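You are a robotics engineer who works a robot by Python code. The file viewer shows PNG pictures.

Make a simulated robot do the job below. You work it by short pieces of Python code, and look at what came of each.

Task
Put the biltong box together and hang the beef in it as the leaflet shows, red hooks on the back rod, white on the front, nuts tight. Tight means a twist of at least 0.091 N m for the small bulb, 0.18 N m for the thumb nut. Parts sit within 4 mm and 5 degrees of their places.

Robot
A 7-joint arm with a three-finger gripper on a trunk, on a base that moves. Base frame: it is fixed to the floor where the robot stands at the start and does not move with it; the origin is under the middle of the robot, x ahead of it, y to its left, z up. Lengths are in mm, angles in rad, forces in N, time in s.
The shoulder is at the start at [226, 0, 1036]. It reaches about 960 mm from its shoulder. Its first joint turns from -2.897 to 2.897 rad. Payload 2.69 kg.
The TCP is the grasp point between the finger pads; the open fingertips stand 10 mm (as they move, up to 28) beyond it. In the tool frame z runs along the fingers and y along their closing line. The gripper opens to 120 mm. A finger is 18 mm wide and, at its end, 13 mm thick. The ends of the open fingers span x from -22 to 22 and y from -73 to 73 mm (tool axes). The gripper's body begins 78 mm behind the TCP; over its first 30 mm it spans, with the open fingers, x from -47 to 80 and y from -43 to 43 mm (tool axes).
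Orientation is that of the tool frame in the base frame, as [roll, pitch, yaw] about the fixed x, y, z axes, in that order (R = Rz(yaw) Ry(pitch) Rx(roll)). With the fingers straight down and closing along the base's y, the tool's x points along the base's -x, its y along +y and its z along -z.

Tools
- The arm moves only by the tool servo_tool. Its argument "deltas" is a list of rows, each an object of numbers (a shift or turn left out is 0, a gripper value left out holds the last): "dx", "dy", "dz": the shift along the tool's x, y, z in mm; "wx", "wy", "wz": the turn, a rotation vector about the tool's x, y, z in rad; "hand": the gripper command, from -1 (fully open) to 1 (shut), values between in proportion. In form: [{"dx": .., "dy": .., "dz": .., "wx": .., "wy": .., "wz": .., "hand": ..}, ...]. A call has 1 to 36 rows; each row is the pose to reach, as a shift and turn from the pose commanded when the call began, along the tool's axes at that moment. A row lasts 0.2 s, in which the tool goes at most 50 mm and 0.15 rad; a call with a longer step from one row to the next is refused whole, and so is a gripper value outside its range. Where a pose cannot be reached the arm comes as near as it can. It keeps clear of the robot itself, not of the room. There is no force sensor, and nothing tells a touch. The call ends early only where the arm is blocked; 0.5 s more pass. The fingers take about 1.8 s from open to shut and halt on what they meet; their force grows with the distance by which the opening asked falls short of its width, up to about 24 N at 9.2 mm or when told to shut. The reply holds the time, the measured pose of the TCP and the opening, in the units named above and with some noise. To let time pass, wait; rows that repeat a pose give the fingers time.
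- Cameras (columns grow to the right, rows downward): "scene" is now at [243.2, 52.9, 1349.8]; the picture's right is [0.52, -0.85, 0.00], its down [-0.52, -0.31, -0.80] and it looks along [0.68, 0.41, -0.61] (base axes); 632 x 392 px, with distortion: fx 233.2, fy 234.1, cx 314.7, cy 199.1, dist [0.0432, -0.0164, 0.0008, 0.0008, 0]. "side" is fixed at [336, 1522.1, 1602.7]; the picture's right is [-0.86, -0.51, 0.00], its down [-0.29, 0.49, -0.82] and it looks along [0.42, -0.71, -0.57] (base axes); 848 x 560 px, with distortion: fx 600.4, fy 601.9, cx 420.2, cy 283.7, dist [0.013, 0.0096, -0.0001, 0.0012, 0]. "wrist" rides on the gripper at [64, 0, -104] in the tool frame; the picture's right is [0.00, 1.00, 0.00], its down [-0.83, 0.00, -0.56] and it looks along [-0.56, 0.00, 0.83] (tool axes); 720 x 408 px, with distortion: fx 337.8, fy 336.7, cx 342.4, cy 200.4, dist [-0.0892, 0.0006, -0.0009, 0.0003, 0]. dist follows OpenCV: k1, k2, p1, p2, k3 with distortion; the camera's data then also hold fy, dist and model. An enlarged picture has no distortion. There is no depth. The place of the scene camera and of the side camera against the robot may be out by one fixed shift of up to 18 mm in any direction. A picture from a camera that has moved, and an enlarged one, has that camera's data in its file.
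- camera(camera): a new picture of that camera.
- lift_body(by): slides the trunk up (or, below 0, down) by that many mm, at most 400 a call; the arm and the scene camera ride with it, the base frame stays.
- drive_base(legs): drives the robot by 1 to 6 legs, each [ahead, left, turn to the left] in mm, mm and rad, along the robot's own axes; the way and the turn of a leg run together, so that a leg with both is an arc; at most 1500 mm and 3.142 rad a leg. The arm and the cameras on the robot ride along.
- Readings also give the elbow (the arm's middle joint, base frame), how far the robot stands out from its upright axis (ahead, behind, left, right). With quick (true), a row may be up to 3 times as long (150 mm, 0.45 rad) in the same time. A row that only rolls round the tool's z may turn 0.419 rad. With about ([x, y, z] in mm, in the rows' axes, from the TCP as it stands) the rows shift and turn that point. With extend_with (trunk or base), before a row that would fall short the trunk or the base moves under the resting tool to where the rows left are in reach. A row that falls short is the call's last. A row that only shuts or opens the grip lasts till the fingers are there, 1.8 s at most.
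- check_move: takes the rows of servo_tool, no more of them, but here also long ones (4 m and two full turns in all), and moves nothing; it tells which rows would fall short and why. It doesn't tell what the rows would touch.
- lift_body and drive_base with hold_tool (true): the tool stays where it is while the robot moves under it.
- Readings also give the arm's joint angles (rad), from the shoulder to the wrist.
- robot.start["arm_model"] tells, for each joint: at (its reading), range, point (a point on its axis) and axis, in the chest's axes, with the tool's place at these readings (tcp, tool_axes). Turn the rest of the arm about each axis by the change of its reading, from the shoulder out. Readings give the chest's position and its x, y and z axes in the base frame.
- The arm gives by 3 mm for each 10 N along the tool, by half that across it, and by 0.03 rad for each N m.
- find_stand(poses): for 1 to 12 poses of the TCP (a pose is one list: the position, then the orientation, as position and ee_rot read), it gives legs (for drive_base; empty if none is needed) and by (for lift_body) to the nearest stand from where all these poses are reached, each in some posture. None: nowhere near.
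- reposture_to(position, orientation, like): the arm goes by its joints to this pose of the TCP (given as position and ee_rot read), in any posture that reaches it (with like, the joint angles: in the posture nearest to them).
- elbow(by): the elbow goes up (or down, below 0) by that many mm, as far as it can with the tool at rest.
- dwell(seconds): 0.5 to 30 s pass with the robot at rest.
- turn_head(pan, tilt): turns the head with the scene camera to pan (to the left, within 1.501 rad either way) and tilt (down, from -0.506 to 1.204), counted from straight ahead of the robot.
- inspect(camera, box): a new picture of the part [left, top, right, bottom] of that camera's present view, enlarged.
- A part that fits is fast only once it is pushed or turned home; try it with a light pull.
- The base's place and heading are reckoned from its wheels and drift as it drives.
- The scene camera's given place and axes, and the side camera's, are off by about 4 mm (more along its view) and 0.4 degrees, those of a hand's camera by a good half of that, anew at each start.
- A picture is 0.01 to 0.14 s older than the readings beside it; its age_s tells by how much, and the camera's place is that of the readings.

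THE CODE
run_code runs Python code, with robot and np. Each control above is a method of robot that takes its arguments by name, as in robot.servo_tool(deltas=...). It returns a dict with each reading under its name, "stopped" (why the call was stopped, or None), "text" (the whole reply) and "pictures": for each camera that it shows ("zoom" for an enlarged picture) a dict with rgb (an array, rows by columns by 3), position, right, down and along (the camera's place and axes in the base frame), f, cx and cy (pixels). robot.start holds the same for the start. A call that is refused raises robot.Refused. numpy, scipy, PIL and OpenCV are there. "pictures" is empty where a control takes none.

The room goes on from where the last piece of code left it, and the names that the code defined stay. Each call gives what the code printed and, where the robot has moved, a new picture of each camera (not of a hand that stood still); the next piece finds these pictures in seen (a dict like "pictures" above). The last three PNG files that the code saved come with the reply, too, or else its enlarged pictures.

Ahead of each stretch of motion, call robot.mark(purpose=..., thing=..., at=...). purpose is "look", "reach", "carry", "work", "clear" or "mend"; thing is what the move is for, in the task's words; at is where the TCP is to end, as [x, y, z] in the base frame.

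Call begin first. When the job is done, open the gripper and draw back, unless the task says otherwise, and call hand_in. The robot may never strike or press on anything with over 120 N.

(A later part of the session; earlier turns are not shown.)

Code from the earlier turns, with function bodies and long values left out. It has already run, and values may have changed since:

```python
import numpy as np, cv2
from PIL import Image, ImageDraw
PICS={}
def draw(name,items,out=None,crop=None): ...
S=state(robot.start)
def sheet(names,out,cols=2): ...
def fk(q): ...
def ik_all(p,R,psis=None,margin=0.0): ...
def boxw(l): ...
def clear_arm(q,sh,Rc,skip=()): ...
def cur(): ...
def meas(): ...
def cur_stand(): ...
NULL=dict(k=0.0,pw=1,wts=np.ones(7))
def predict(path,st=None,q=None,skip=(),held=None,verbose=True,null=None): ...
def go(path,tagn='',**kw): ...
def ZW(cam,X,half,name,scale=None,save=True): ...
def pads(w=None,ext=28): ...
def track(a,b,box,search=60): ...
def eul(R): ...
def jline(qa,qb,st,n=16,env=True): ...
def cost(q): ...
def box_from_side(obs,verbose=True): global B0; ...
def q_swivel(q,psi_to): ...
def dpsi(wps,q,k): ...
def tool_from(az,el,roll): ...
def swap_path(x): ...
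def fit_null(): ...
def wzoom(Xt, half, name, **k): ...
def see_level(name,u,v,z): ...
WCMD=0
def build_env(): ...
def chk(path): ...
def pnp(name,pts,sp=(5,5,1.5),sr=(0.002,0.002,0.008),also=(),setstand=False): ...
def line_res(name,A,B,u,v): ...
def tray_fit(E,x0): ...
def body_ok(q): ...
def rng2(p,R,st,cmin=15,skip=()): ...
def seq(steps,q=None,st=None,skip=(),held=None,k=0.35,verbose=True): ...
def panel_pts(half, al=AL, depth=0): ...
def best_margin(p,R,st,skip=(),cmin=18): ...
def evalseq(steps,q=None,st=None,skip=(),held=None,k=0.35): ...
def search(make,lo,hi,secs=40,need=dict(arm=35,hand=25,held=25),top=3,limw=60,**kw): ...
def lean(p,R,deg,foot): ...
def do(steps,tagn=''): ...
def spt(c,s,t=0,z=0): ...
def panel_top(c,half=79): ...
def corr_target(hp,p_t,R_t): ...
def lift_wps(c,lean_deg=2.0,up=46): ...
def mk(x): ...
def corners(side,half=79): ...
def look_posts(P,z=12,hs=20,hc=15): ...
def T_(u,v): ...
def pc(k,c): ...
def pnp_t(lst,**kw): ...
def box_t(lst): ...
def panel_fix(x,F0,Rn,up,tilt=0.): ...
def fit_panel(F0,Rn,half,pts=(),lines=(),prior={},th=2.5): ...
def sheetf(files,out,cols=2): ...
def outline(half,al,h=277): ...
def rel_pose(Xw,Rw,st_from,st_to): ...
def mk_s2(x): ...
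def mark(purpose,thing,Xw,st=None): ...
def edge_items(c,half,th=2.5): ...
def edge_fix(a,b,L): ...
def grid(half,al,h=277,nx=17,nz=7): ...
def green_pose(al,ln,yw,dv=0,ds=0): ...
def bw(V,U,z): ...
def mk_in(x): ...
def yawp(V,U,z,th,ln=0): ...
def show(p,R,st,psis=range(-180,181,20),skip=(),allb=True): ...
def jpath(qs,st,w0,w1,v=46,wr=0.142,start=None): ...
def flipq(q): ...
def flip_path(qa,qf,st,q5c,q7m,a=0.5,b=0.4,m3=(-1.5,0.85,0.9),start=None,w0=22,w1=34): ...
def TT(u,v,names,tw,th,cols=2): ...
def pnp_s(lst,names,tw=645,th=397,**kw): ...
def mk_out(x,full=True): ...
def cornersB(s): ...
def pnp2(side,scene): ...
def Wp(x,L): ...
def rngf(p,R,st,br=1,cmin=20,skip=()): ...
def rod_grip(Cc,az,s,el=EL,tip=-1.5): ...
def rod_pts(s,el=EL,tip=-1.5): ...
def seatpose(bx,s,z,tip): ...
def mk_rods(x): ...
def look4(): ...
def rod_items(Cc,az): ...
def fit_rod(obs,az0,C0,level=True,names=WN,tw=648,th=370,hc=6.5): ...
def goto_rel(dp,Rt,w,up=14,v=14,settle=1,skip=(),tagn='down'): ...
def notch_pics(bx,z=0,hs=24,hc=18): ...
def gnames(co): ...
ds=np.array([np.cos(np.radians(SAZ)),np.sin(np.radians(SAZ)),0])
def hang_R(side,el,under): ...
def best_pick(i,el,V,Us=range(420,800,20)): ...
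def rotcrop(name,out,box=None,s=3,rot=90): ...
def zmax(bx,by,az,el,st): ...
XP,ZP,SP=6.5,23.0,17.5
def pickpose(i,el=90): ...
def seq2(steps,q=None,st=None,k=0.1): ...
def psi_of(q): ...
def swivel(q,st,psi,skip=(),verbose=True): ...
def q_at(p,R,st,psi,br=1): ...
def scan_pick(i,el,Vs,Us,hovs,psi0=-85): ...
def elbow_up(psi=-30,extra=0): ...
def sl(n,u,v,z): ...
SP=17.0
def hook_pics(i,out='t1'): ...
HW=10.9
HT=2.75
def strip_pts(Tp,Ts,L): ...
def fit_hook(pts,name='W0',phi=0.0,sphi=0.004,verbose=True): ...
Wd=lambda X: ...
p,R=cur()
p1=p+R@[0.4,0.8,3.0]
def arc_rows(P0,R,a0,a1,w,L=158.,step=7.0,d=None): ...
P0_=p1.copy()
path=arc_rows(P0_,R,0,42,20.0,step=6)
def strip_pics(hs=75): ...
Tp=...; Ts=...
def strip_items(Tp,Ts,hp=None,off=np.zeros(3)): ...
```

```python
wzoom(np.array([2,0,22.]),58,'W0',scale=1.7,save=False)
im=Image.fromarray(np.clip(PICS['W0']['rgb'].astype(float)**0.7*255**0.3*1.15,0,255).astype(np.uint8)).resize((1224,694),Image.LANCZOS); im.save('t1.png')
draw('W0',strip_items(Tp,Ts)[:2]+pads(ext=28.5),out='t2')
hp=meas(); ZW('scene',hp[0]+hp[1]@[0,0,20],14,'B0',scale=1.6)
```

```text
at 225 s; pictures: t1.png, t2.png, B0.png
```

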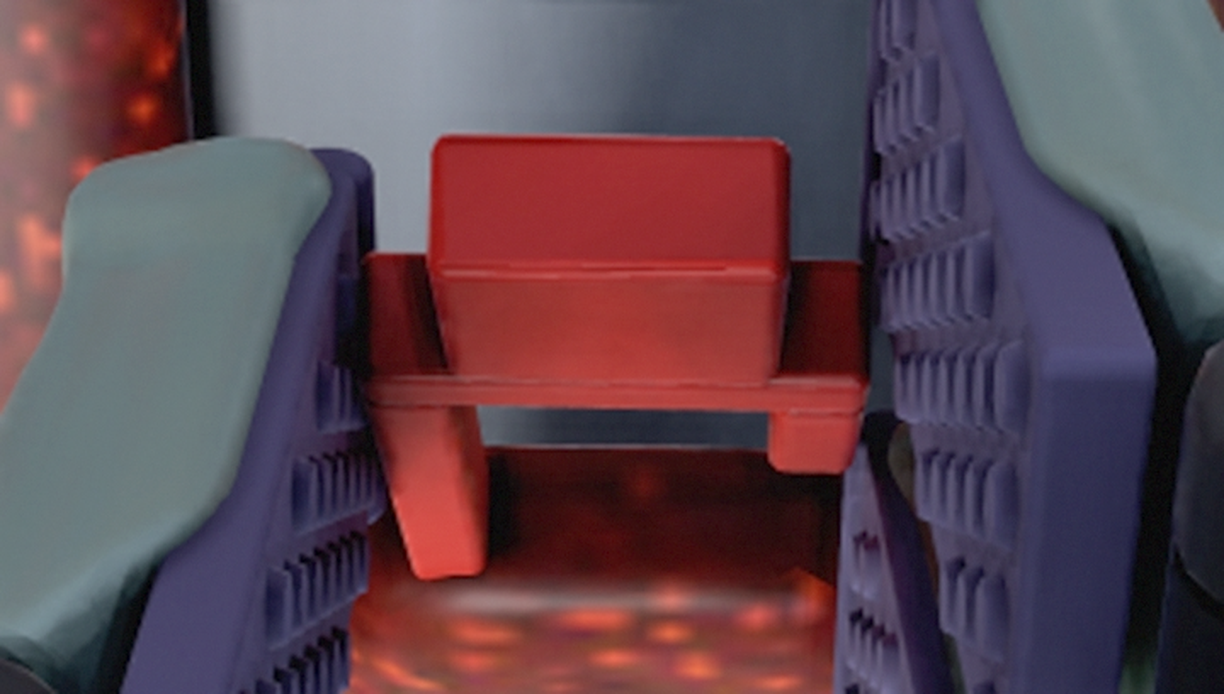

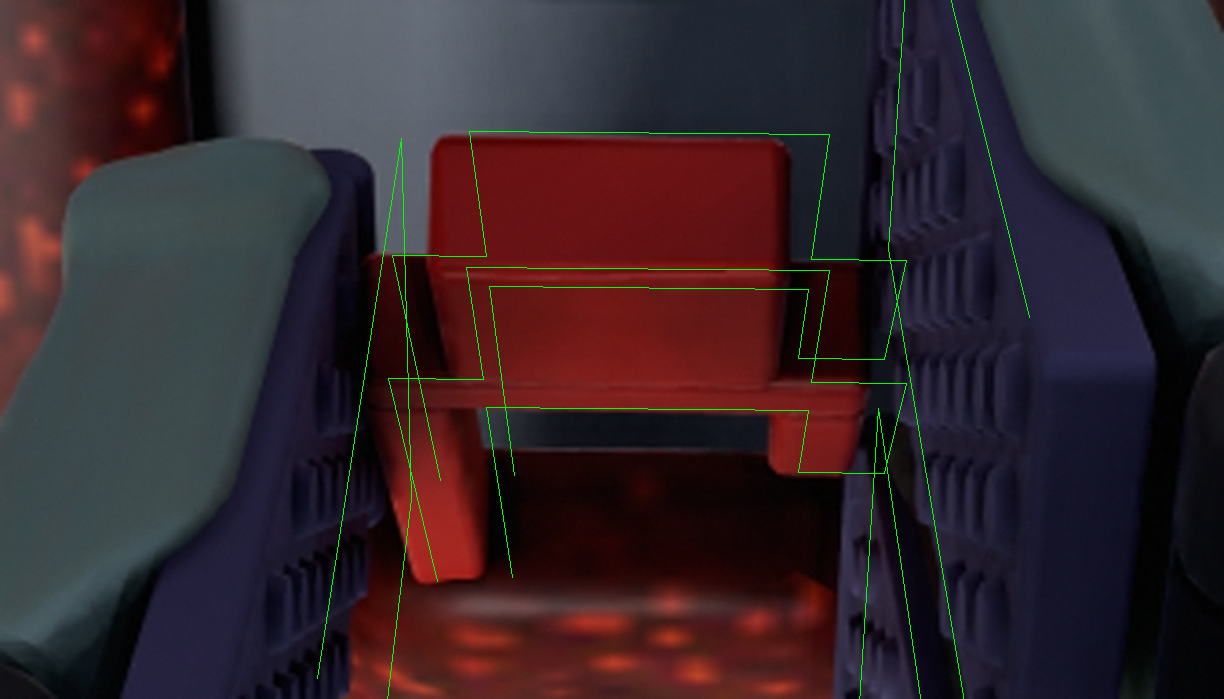

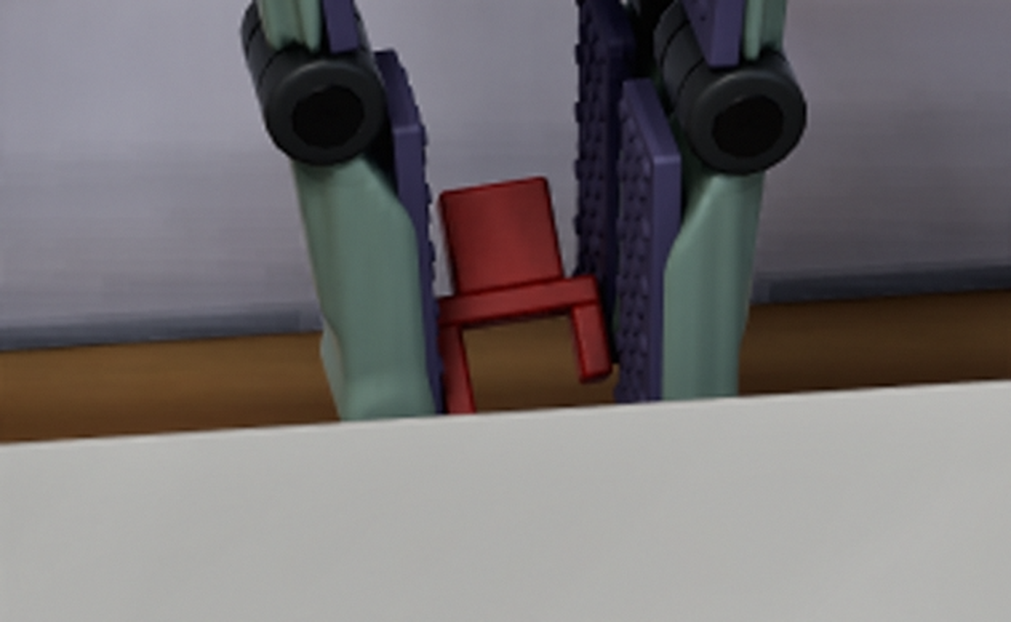

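```python
def arc_from(p,R,a0,a1,w,L=150.,step=6.0):
    n=int(np.ceil(abs(a1-a0)/step)); a0r=np.radians(a0)
    return [(p+L*((np.cos(a_)-np.cos(a0r))*ds+(np.sin(a_)-np.sin(a0r))*np.array([0,0,1.])),R,w) for a_ in np.radians(np.linspace(a0,a1,n+1)[1:])]
p,R=cur(); go(arc_from(p,R,44,60,20.0),'arc')
wzoom(np.array([-2,0,22.]),58,'W0',scale=1.7,save=False)
def bright(name,out,g=0.7):
    P_=PICS[name]; im=Image.fromarray(np.clip(P_['rgb'].astype(float)**g*255**(1-g)*1.1,0,255).astype(np.uint8)); im.resize((int(round(im.width*P_['scale'])),int(round(im.height*P_['scale']))),Image.LANCZOS).save(out+'.png')
bright('W0','t1')
hp=meas(); ZW('scene',hp[0]+hp[1]@[0,0,24],14,'B0',scale=1.02,save=False); ZW('side',hp[0]+hp[1]@[-6,0,30],30,'A0',scale=0.76,save=False); sheet(['B0','A0'],'t2')
```

```text
arc t=226.0 stop=None p=[874.9 935.3 946.8] w=21.8 q=[ 0.74  1.95 -1.69  1.28 -1.18  1.57  0.4 ] psi=-71 base=[88.2, 668.5, 0.392] chestz=1038
    joints allow a turn about the tool's z of [2.618, -3.316]
   err [-3.19  0.57  2.77] [1.36 0.07 0.72]
t2 tile 645 429
at 226 s; pictures: scene, wrist, side, t1.png, t2.png
```

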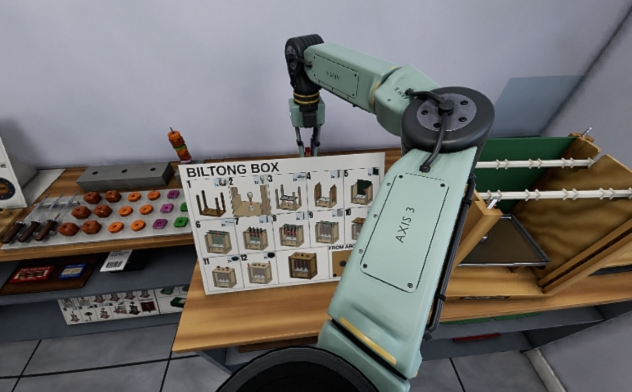

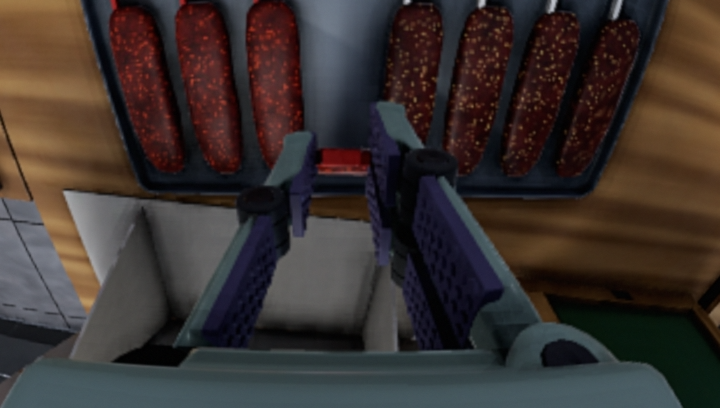

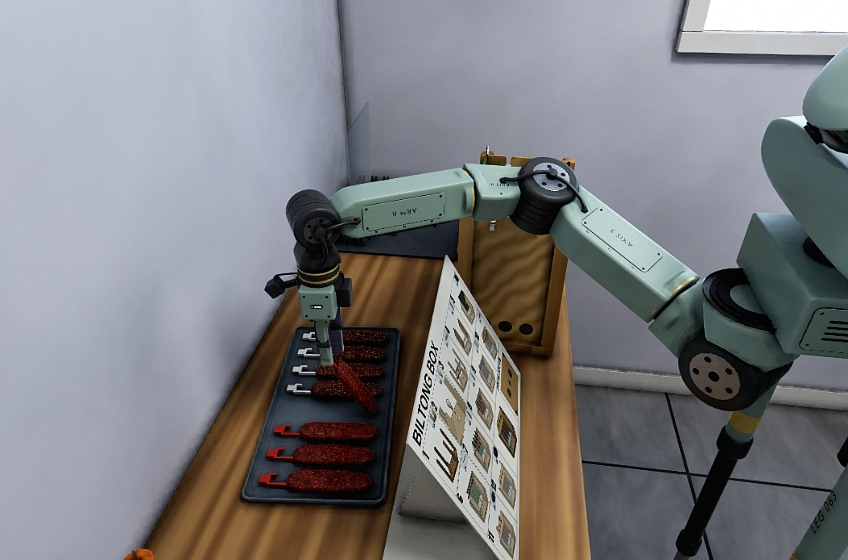

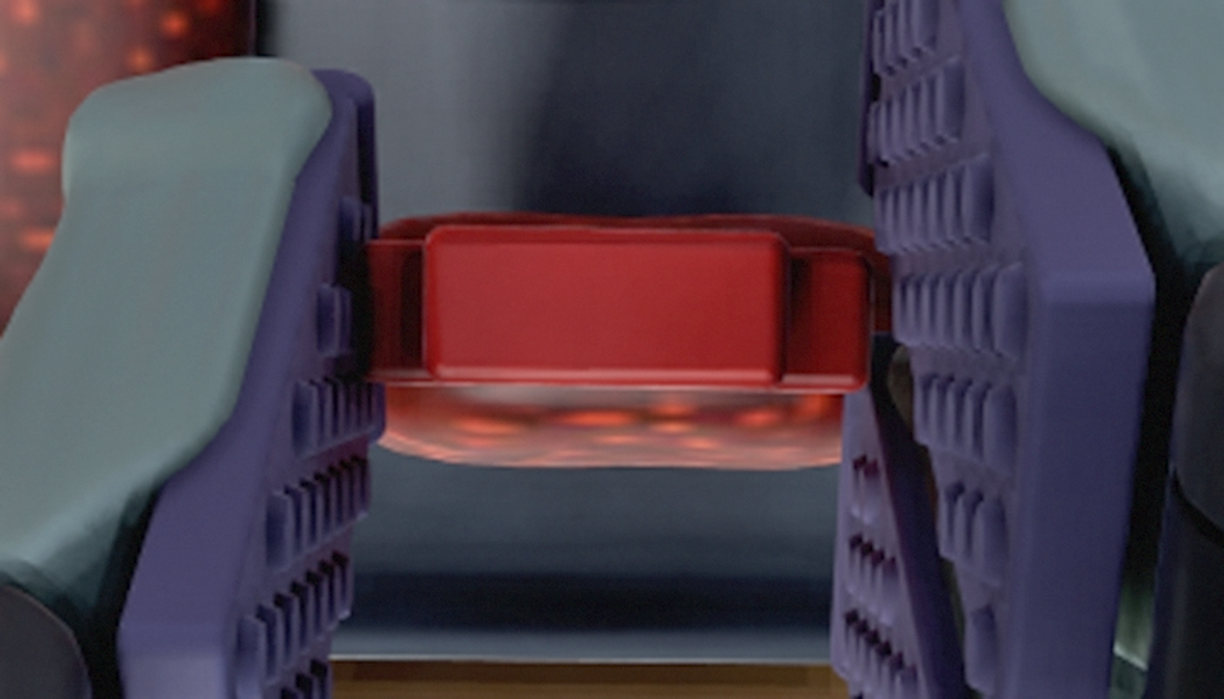

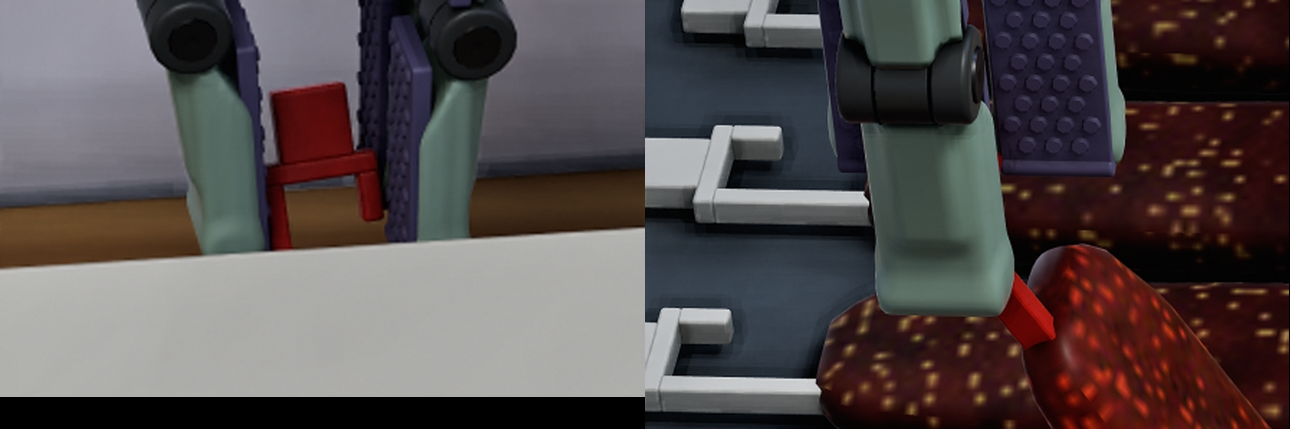

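```python
import inspect as _i
print(S['p'],S['q'],WCMD,cur(),HW,HT,SP,XP,ZP)
wzoom(np.array([-2,0,22.]),80,'W0',scale=1.7)
hp=meas()
ZW('scene',hp[0]+hp[1]@[-6,0,25],30,'A0',scale=1.0)
ZW('side',hp[0]+hp[1]@[-30,0,80],75,'A1',scale=1.0)
```

```text
[874.9 935.3 946.8] [ 0.74  1.95 -1.69  1.28 -1.18  1.57  0.4 ] 20.0 (array([877.72, 938.44, 944.03]), array([[ 0.88,  0.48,  0.  ],
       [ 0.48, -0.88, -0.  ],
       [ 0.  ,  0.  , -1.  ]])) 10.9 2.75 17.0 6.5 23.0
at 226 s; pictures: W0.png, A0.png, A1.png
```

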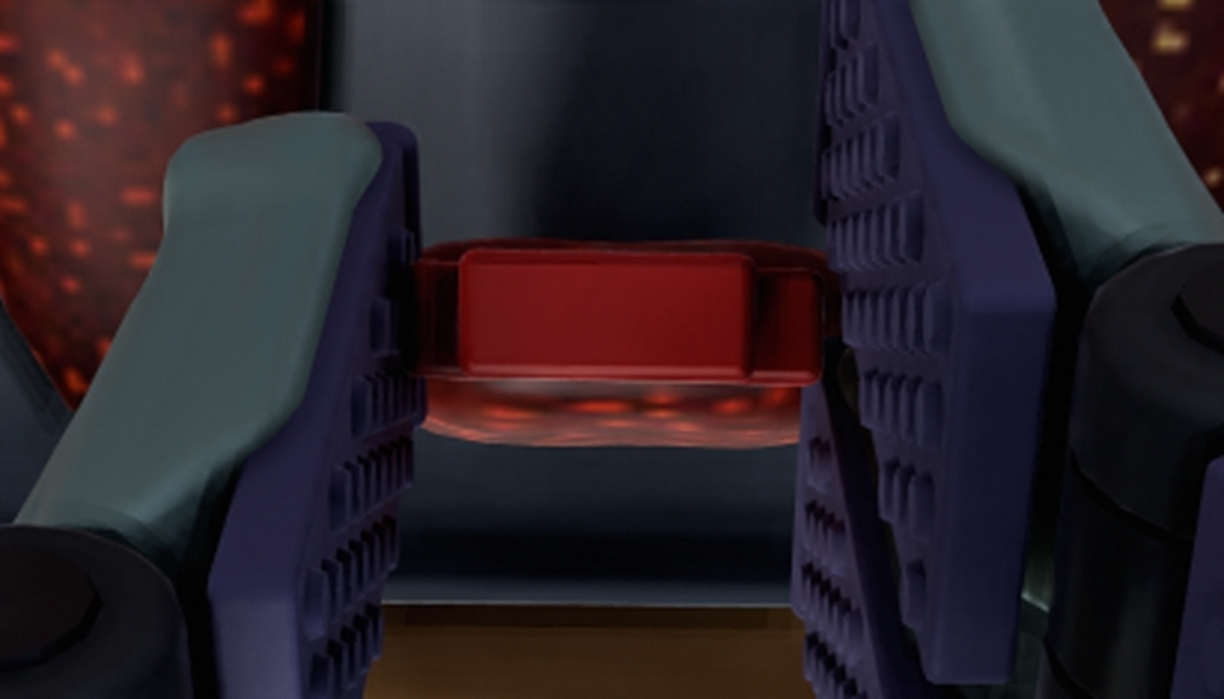

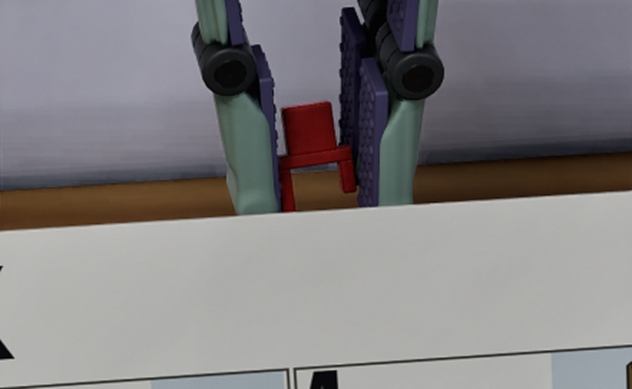

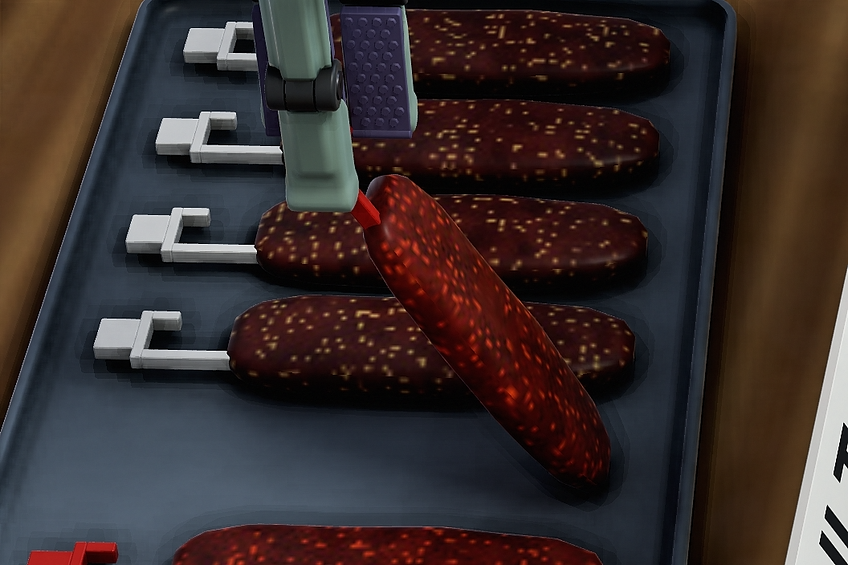

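```python
pts=[((0,-6.9,-2.75),461,250),((0,6.9,-2.75),752,254),((0,-6.9,2.75),459,378),((0,6.9,2.75),751,382),((13,10.9,-2.75),821,268),((13,10.9,2.75),819,387)]
x,(Tp,Ts)=fit_hook(pts,'W0',phi=1.05,sphi=1)
for s in (0,13,17,25.5): print(s,[ (Tp+Ts@[s,10.9,t]).round(1) for t in (-2.75,0,2.75)])
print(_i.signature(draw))
print(hp)
```

```text
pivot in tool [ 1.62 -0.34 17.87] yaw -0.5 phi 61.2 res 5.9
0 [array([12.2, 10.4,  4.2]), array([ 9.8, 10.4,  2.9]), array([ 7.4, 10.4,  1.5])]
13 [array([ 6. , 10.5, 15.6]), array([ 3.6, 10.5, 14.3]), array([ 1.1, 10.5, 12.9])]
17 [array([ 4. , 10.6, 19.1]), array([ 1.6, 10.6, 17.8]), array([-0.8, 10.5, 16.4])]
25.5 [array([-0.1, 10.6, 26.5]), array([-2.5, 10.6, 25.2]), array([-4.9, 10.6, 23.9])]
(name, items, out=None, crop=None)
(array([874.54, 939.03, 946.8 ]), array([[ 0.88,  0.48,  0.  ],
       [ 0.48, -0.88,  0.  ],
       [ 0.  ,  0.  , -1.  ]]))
at 226 s; pictures: none, as the robot has not moved
```

```python
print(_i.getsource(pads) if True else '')
hp=meas()
ZW('side',hp[0]+hp[1]@[-6,0,25],26,'A0',scale=1.4,save=False)
ZW('scene',hp[0]+hp[1]@[-2,0,12],18,'A1',scale=1.7,save=False)
def finger_items(hp,w,off=np.zeros(3)):
    Wd=lambda L: hp[0]+off+hp[1]@np.array(L,float); it=[]
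    for (x0,x1,sgn) in ((-9,9,-1),(4,22,1),(-22,-4,1)):
        y=sgn*w/2
        it.append(([Wd(p) for p in ((x0,y,-5),(x0,y,28.5),(x1,y,28.5),(x1,y,-5))],'yellow'))
        it.append(([Wd(p) for p in ((x0,y,28.5),(x0,y+sgn*13,28.5),(x1,y+sgn*13,28.5),(x1,y,28.5))],'orange'))
    return it
for n in ('A0','A1'):
    draw(n,strip_items(Tp,Ts,hp)+finger_items(hp,21.8),out=n+'d')
```

```text
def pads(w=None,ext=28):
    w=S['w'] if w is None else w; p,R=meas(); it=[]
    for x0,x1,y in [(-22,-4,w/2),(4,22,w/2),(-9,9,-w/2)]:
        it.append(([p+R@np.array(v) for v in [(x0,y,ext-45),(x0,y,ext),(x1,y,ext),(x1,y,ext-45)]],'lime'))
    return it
at 226 s; pictures: A0d.png, A1d.png
```

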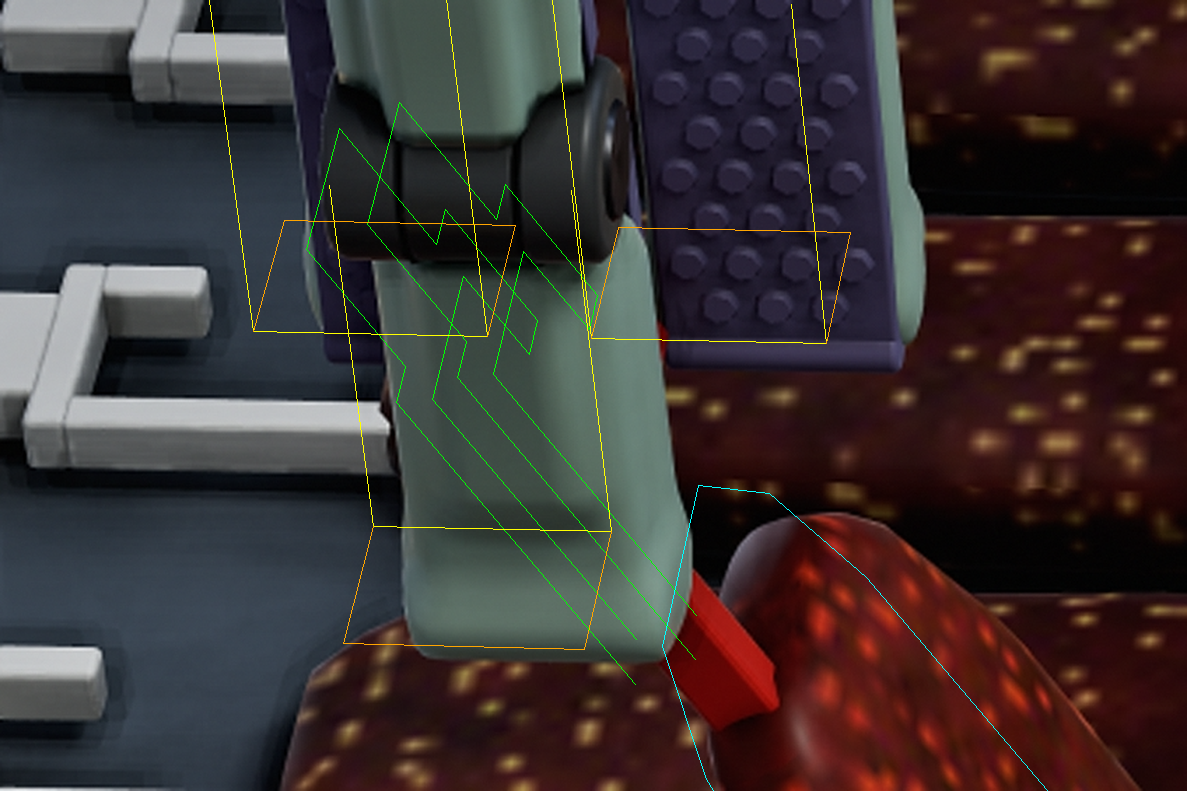

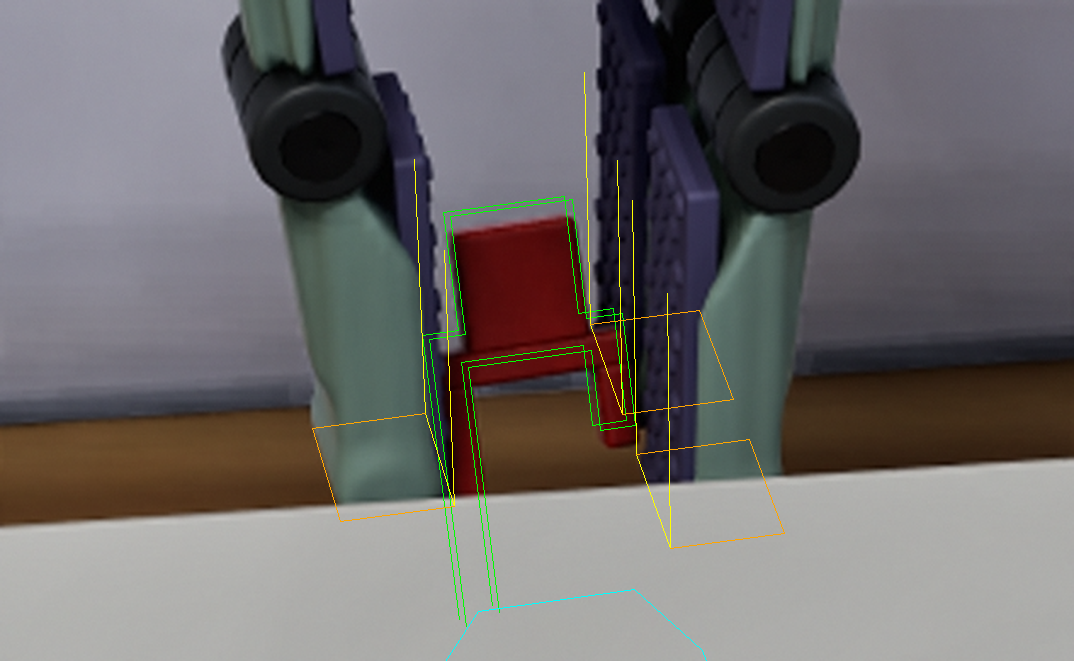

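```python
from scipy.optimize import minimize, fsolve
def clip_poly(P,box):
    x0,x1,z0,z1=box
    for ax,val,sgn in ((0,x0,1),(0,x1,-1),(1,z0,1),(1,z1,-1)):
        Q=[]
        for i in range(len(P)):
            a,b=P[i],P[(i+1)%len(P)]; da,db=sgn*(a[ax]-val),sgn*(b[ax]-val)
            if da>=0: Q.append(a)
            if da*db<0: Q.append(a+(b-a)*da/(da-db))
        P=Q
        if not P: return []
    return P
def sw_contacts(o,phi,mode,twinleg=True):
    es=np.array([-np.cos(phi),np.sin(phi)]); et=np.array([-np.sin(phi),-np.cos(phi)])
    out=[]
    leg=[(13,16.6),(16.6,25.5)]; shank=[(13,16.6),(16.6,44)]
    for side,boxes,segs in ((1,[(4,22,-5,28.5),(-22,-4,-5,28.5)],leg if twinleg else shank),(-1,[(-9,9,-5,28.5)],shank if twinleg else leg)):
        pts=[];wt=[]
        for bx in boxes:
            for s0,s1 in segs:
                if mode=='v':
                    P=clip_poly([o+(s-17)*es+t*et for s,t in ((s0,-2.75),(s1,-2.75),(s1,2.75),(s0,2.75))],bx); pts+=P; wt+=[1.0]*len(P)
                else:
                    ss,tt=np.meshgrid(np.arange(s0+.15,s1,.3),np.arange(-2.6,2.75,.3)); P=o+(ss.ravel()[:,None]-17)*es+tt.ravel()[:,None]*et
                    m=(P[:,0]>bx[0])&(P[:,0]<bx[1])&(P[:,1]<bx[3]); pts+=list(P[m]); wt+=[0.09/10]*int(m.sum())
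        if not pts: return None
        P=np.array(pts); out.append((P,np.array(wt),(P-o)@et))
    return out
def sw_sim(x0,z0,mode='v',k=4.0,N=4.7,toe=0.07,mu=0.8,Fg=0.35,a1=90,twinleg=True,rec=(61,)):
    o=np.array([x0,z0],float); log={}; u=np.array([.3,.3,0]); c=o.copy()
    for deg in np.arange(0,a1,2.0):
        ph=np.radians(deg+1); cs=sw_contacts(o,ph,mode,twinleg)
        if cs is None: log['lost']=deg; break
        (P1,w1,t1),(P2,w2,t2)=cs
        def nn(u): return k*w1*np.maximum(0,u[0]+toe*(P1[:,1]-28.5)+u[2]*t1),k*w2*np.maximum(0,u[1]+toe*(P2[:,1]-28.5)-u[2]*t2)
        def E(u):
            n1,n2=nn(u); return 0.5*((n1**2/(k*w1)).sum()+(n2**2/(k*w2)).sum())-N*(u[0]+u[1])+5*u[2]**2
        u=minimize(E,u,method='BFGS').x; n1,n2=nn(u); P=np.vstack([P1,P2]); n=np.r_[n1,n2]
        # least dissipation minus work of the weight
        def Dd(c): return mu*(n*np.sqrt(((P-c)**2).sum(1)+0.05)).sum()-Fg*(c[0])
        c=minimize(Dd,c,method='Nelder-Mead',options=dict(xatol=.01,fatol=1e-4)).x
        th=-np.radians(2); o=c+np.array([[np.cos(th),-np.sin(th)],[np.sin(th),np.cos(th)]])@(o-c)
        for r_ in rec:
            if deg<r_<=deg+2: log[r_]=o.round(1)
    log['end']=o.round(1); return log
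for mode in 'va':
    for k in (1.5,4,12):
        for toe in (0.0,0.07):
            print(mode,k,toe,sw_sim(6.5,23,mode,k,toe=toe))
```

```text
v 1.5 0.0 {61: array([ 6.4, 23.6]), 'end': array([ 6.5, 24.1])}
v 1.5 0.07 {61: array([ 4.4, 24.6]), 'end': array([ 4. , 25.4])}
v 4 0.0 {61: array([ 6.4, 23.6]), 'end': array([ 6.5, 24.1])}
v 4 0.07 {61: array([ 3.4, 24. ]), 'end': array([ 1.5, 24.9])}
v 12 0.0 {61: array([ 6.4, 23.6]), 'end': array([ 6.5, 24.1])}
v 12 0.07 {61: array([ 2. , 19.3]), 'end': array([-2. , 17.2])}
a 1.5 0.0 {61: array([ 5.9, 22.4]), 'end': array([ 5.6, 22.6])}
a 1.5 0.07 {61: array([ 5.2, 22.1]), 'end': array([ 4.3, 22.4])}
a 4 0.0 {61: array([ 5.9, 22.4]), 'end': array([ 5.6, 22.6])}
a 4 0.07 {61: array([ 4.5, 21.9]), 'end': array([ 3.2, 22.3])}
a 12 0.0 {61: array([ 5.9, 22.4]), 'end': array([ 5.6, 22.6])}
a 12 0.07 {61: array([ 3.7, 21.7]), 'end': array([ 2.1, 22.4])}
at 226 s; pictures: none, as the robot has not moved
```

```python
import time
mods=[('v',8),('v',12),('v',30),('a',60)]
t0=time.time()
for m in mods: print(m,sw_sim(6.5,23,*m))
for z0 in (23,25,27):
    for x0 in (4.5,3,1.5,0,-1.5,-3,-4.5):
        r=[sw_sim(x0,z0,*m,rec=()) for m in mods]
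        print(z0,x0,[ (tuple(map(float,a['end'])),a.get('lost','')) for a in r])
    if time.time()-t0>80: break
```

```text
('v', 8) {61: array([ 2.1, 19.7]), 'end': array([-1.9, 17.6])}
('v', 12) {61: array([ 2. , 19.3]), 'end': array([-2. , 17.2])}
('v', 30) {61: array([ 1.7, 18.5]), 'end': array([-2.5, 16.5])}
('a', 60) {61: array([ 3.1, 21.7]), 'end': array([ 1.4, 22.5])}
23 4.5 [((-6.5, 17.5), ''), ((-6.7, 17.8), ''), ((-7.1, 17.5), ''), ((-5.5, 15.8), '')]
23 3 [((-9.1, 17.7), ''), ((-9.3, 17.3), ''), ((-9.5, 16.9), ''), ((-8.2, 16.2), '')]
23 1.5 [((-10.2, 18.5), ''), ((-10.5, 18.0), ''), ((-10.8, 17.3), ''), ((-9.2, 16.9), '')]
23 0 [((-10.9, 20.0), ''), ((-11.7, 18.5), ''), ((-11.8, 17.8), ''), ((-10.0, 18.0), '')]
23 -1.5 [((-11.9, 19.4), ''), ((-11.9, 19.1), ''), ((-11.9, 18.6), ''), ((-10.8, 18.8), '')]
23 -3 [((-11.8, 20.8), ''), ((-11.8, 20.5), ''), ((-11.8, 20.0), ''), ((-11.4, 20.0), '')]
23 -4.5 [((-11.8, 22.5), ''), ((-11.8, 22.3), ''), ((-11.8, 21.6), ''), ((-11.5, 21.2), '')]
25 4.5 [((-4.4, 20.0), ''), ((-5.0, 20.0), ''), ((-6.2, 20.0), ''), ((-3.6, 18.5), '')]
25 3 [((-7.8, 20.0), ''), ((-8.1, 20.0), ''), ((-8.6, 19.4), ''), ((-7.2, 18.4), '')]
25 1.5 [((-9.1, 20.0), ''), ((-9.7, 20.0), ''), ((-10.0, 19.5), ''), ((-8.5, 19.0), '')]
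25 0 [((-10.2, 20.9), ''), ((-10.4, 20.7), ''), ((-11.5, 19.7), ''), ((-9.1, 20.2), '')]
25 -1.5 [((-11.9, 20.8), ''), ((-11.9, 20.8), ''), ((-11.9, 20.6), ''), ((-10.0, 20.9), '')]
25 -3 [((-11.9, 22.3), ''), ((-11.9, 22.3), ''), ((-11.8, 22.0), ''), ((-10.3, 22.1), '')]
25 -4.5 [((-9.6, 25.8), ''), ((-11.6, 24.1), ''), ((-11.8, 23.4), ''), ((-10.4, 23.4), '')]
27 4.5 [((3.5, 28.9), ''), ((3.4, 28.9), ''), ((3.4, 28.9), ''), ((4.8, 29.0), '')]
27 3 [((3.0, 30.5), ''), ((2.9, 30.6), ''), ((2.6, 30.2), ''), ((2.7, 28.8), '')]
27 1.5 [((1.3, 30.4), ''), ((1.3, 30.4), ''), ((1.2, 30.1), np.float64(88.0)), ((-6.0, 20.6), '')]
27 0 [((-2.6, 24.9), ''), ((-3.1, 24.3), ''), ((-4.9, 22.9), ''), ((-6.7, 21.5), '')]
27 -1.5 [((-6.9, 24.6), ''), ((-6.8, 24.5), ''), ((-6.4, 24.5), ''), ((-7.2, 22.8), '')]
27 -3 [((-5.6, 26.8), ''), ((-5.5, 27.2), ''), ((-6.4, 25.3), ''), ((-7.4, 24.2), '')]
27 -4.5 [((-5.6, 28.9), ''), ((-5.6, 28.9), ''), ((-5.6, 28.9), ''), ((-7.5, 25.5), '')]
at 226 s; pictures: none, as the robot has not moved
```

```python
p,R=cur()
ex=p-158*((np.cos(np.radians(44))-1)*ds+np.sin(np.radians(44))*np.array([0,0,1.]))-150*((0.5-np.cos(np.radians(44)))*ds+(np.sin(np.radians(60))-np.sin(np.radians(44)))*np.array([0,0,1.]))
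print(ex, pickpose(4)[0], cur_stand(), ds)
for k_,v_ in list(globals().items()):
    try:
        if isinstance(v_,np.ndarray) and v_.shape==(3,) and np.linalg.norm(v_-ex)<25: print(k_,v_)
    except Exception: pass
```

```text
[945.09 976.24 808.57] [934.97 973.5  813.  ] (array([ 298.62,  760.36, 1038.4 ]), array([[ 0.93, -0.38,  0.  ],
       [ 0.38,  0.93,  0.  ],
       [ 0.  ,  0.  ,  1.  ]])) [0.87 0.49 0.  ]
p1 [941.81 974.4  812.6 ]
pp [934.54 973.26 813.  ]
P0_ [941.81 974.4  812.6 ]
ex [945.09 976.24 808.57]
at 226 s; pictures: none, as the robot has not moved
```

```python
p,R=cur()
def rev_arc(a0,a1,w,n): 
    return [(P0_+147*(np.cos(a)-1)*ds+151.8*np.sin(a)*np.array([0,0,1.]),R,w) for a in np.radians(np.linspace(a0,a1,n+1)[1:])]
pathr=rev_arc(60,0,20.0,10)
print(np.degrees(psi_of(S['q'])),clear_arm(S['q'],*cur_stand(),()))
out=predict(pathr)
print(type(out), out if not isinstance(out,tuple) else out)
q2,dz=swivel(S['q'],cur_stand(),-30)
out=predict(pathr,q=q2)
print(NULL)
```

```text
-71.36771848958087 (np.float64(39.15932617537386), 'upper/studFL')
  rows 10 arm -33 fore/leaf5 @9 | hand 5 finger/bench @9  | lim 0.26 j2 @0  psi [-74, -76, -77, -78, -79, -80, -80, -81, -82, -82] -82 q [ 0.52  1.65 -1.69  0.91 -1.44  1.52  0.27]
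<class 'numpy.ndarray'> [ 0.52  1.65 -1.69  0.91 -1.44  1.52  0.27]
  elbow: psi -71 -> -53  dz 50 clr 39 upper/studFL [ 0.69  2.13 -1.97  1.28 -0.91  1.41  0.3 ]
  rows 10 arm -27 fore/leaf5 @9 | hand 5 finger/bench @9  | lim 0.12 j2 @0  psi [-60, -64, -68, -71, -73, -74, -76, -77, -78, -79] -79 q [ 0.52  1.67 -1.74  0.91 -1.39  1.5   0.27]
{'k': 0.35, 'pw': 5, 'wts': array([1., 1., 1., 1., 1., 1., 1.])}
at 226 s; pictures: none, as the robot has not moved
```

```python
st=cur_stand()
def q_for(p,R,psi,qref,st):
    pl=st[1].T@(p-st[0]); Rl=st[1].T@R
    c=[x for x in ik_all(pl,Rl,[np.radians(psi)],0.02) if x[1][5]*qref[5]>0 and x[1][1]>0]
    if not c: return None
    return min(c,key=lambda x:np.abs(x[1]-qref).sum())[1]
E,W,pp_,RR_,_,_=fk(S['q']); print(pp_, st[1].T@(meas()[0]-st[0]))
for a,(pt,Rt,_) in zip(np.linspace(60,0,11)[1:],pathr):
    row=[]
    for psi in (-75,-65,-55,-45,-35,-25):
        q=q_for(pt,Rt,psi,S['q'],st)
        row.append('  -- ' if q is None else '%4.0f '%clear_arm(q,*st,())[0])
    print('%2.0f'%a,''.join(row))
n1=dict(NULL,k=0.1)
predict(pathr,q=q2,null=n1)
```

```text
[601.3  -53.91 -92.01] [600.64 -53.25 -91.6 ]
54   36   57   84   --   --   -- 
48   40   61   85  112   --   -- 
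42   44   64   86  110   --   -- 
36   41   63   82   99  111   -- 
30   31   52   71   87  101   -- 
24   20   41   59   75   88   -- 
18   10   30   48   63   76   -- 
12   -0   19   36   52   64   -- 
 6  -10    9   26   41   53   -- 
 0  -20   -2   15   30   43   -- 
  rows 10 arm -4 fore/leaf5 @9 | hand 5 finger/bench @9  | lim 0.09 j2 @0  psi [-56, -58, -59, -61, -62, -63, -64, -65, -66, -67] -67 q [ 0.49  1.76 -1.94  0.91 -1.2   1.41  0.24]
at 226 s; pictures: none, as the robot has not moved
```

```python
mark('mend','red strip',P0_)
go(pathr[:4],'down1')
elbow_up(-33)
print(np.degrees(psi_of(S['q'])))
predict(pathr[4:],null=n1)
```

```text
down1 t=227.4 stop=None p=[915.6 956.  904.6] w=21.8 q=[ 0.61  1.86 -1.76  1.07 -1.23  1.55  0.32] psi=-73 base=[88.2, 668.5, 0.392] chestz=1038
    joints allow a turn about the tool's z of [2.793, -3.316]
   err [-1.98 -1.14  2.77] [-0.11  2.69  0.72]
  elbow: psi -73 -> -37  dz 76 clr 49 fore/leaf5 [ 0.44  2.14 -2.37  1.07 -0.66  1.3   0.13]
elbow t=228.7 stop=None p=[915.7 956.5 904.3] w=21.8 q=[ 0.46  2.12 -2.32  1.07 -0.7   1.31  0.15] psi=-39 base=[88.2, 668.5, 0.392] chestz=1039
   arm clearance (np.float64(108.91315426843664), 'fore/leaf5')
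-39.009672906806536
  rows 6 arm 22 fore/leaf5 @5 | hand 5 finger/bench @5  | lim 0.10 j2 @0  psi [-41, -44, -46, -48, -49, -51] -51 q [ 0.43  1.87 -2.2   0.91 -0.93  1.3   0.18]
at 229 s; pictures: scene, wrist, side
```

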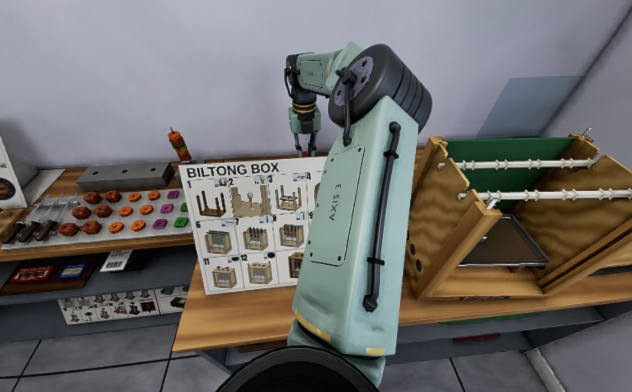

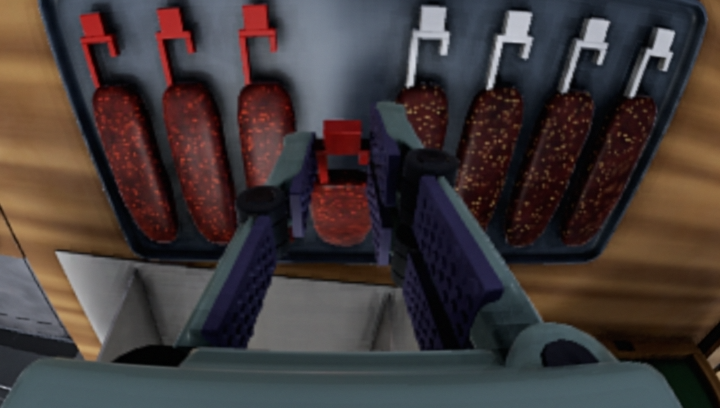

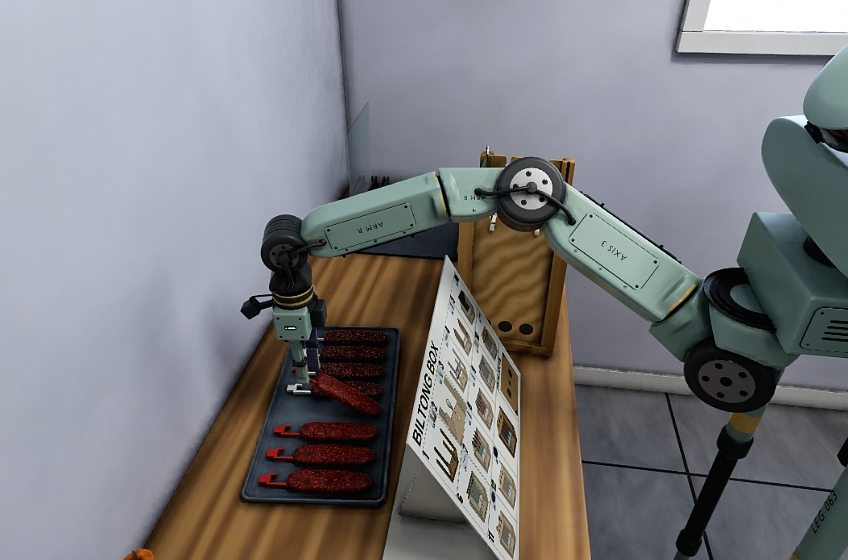

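```python
p,R=cur()
path=pathr[4:]+[(P0_,R,28.0)]
go(path,'down2')
print(clear_arm(S['q'],*cur_stand(),()))
wzoom(np.array([2,0,24.]),80,'W0',scale=1.7)
hp=meas(); ZW('side',hp[0]+hp[1]@[-6,0,25],26,'A0',scale=1.2)
```

```text
down2 t=230.5 stop=None p=[941.2 970.6 814.6] w=27.9 q=[ 0.46  1.84 -2.12  0.93 -1.    1.33  0.2 ] psi=-55 base=[88.2, 668.5, 0.392] chestz=1039
    joints allow a turn about the tool's z of [2.793, -3.142]
   err [-0.8 -0.4  2. ] [0.87 0.95 0.72]
(np.float64(17.370188691923218), 'fore/leaf5')
at 230 s; pictures: scene, wrist, side, W0.png, A0.png
```

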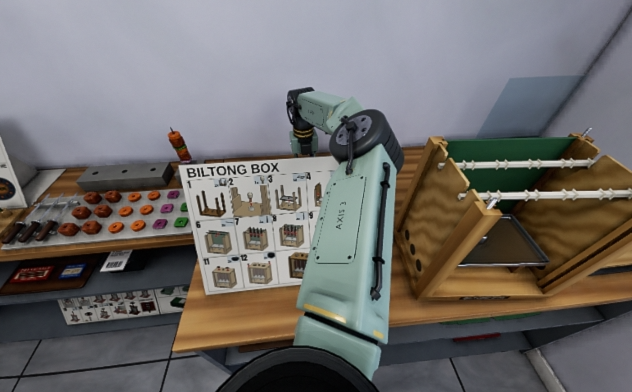

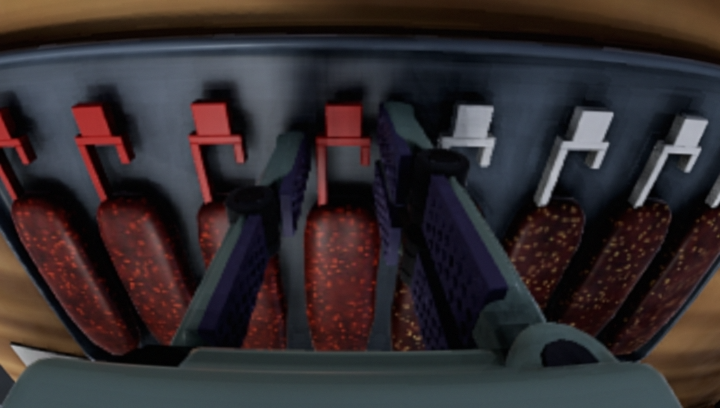

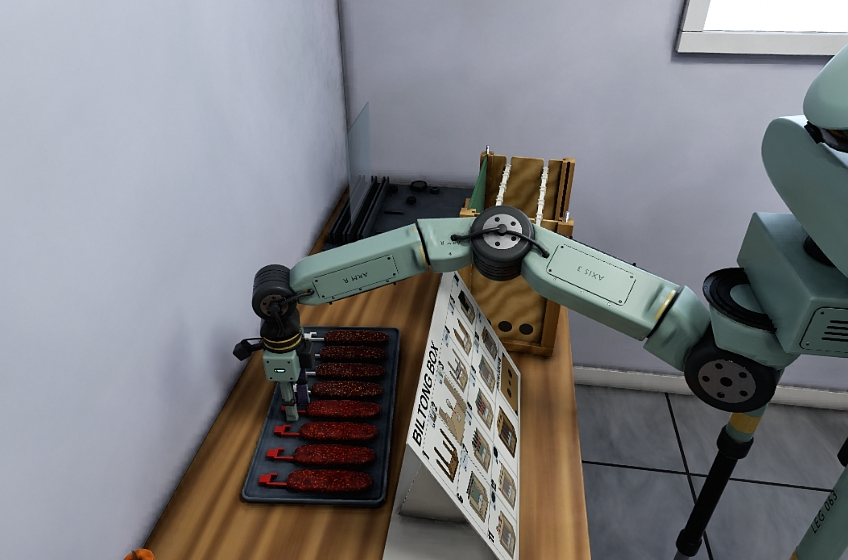

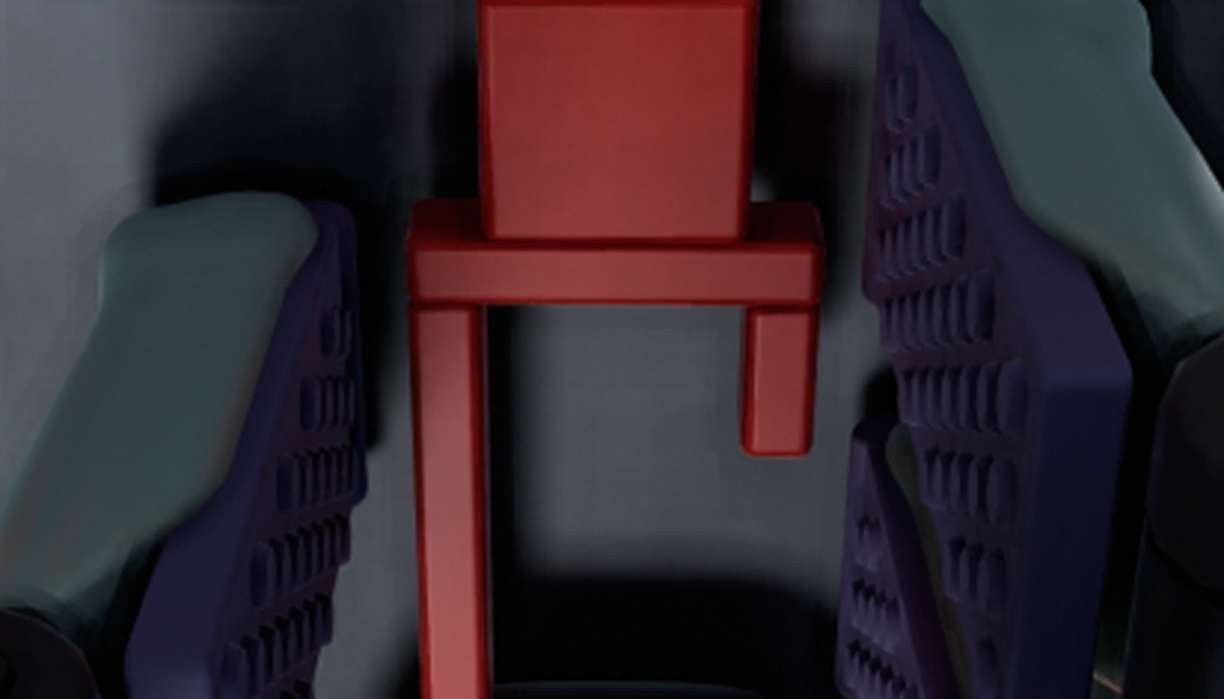

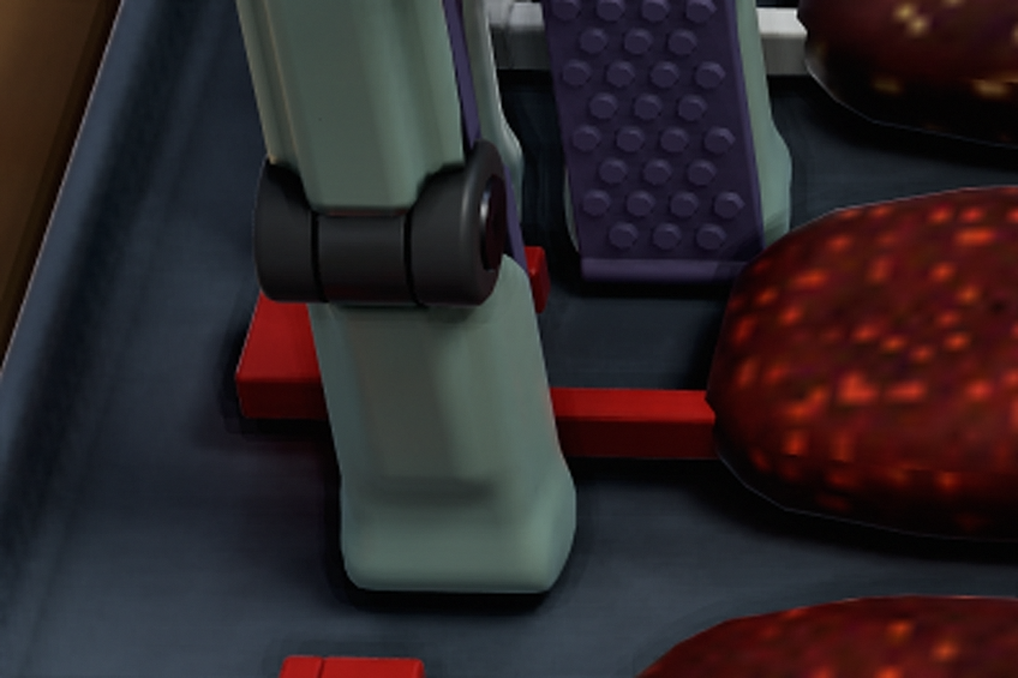

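```python
pts=[((13,-10.9,2.75),405,243),((13,10.9,2.75),826,243),((16.6,-10.9,2.75),408,304),((16.6,10.9,2.75),822,304),((25.5,6.95,2.75),741,458),((25.5,10.9,2.75),813,458),((0,-6.9,2.75),477,1),((0,6.9,2.75),757,1)]
x,(Tp,Ts)=fit_hook(pts,'W0')
print(meas()[0]-cur()[0])
```

```text
pivot in tool [ 6.03  0.31 23.  ] yaw -0.1 phi 0.1 res 3.9
[-0.8  -0.39  2.  ]
at 230 s; pictures: none, as the robot has not moved
```

```python
p,R=cur()
W_prev=PICS['W0']['rgb'].copy()
tg=p-2.0*ds+0.3*R[:,1]
mark('mend','red strip',tg)
go([(tg,R,28.0)]*2,'shift')
wzoom(np.array([2,0,24.]),80,'W0',scale=1.7)
print(track(W_prev,PICS['W0']['rgb'],[230,100,500,290]))
```

```text
shift t=231.0 stop=None p=[940.2 967.6 816.2] w=27.9 q=[ 0.47  1.85 -2.12  0.94 -1.    1.32  0.21] psi=-55 base=[88.2, 668.5, 0.392] chestz=1039
    joints allow a turn about the tool's z of [2.793, -3.142]
   err [-0.21 -2.15  3.6 ] [ 2.33 -1.67  0.73]
(array([ -8.88, -27.77]), 0.9554324150085449)
at 231 s; pictures: scene, wrist, side, W0.png
```

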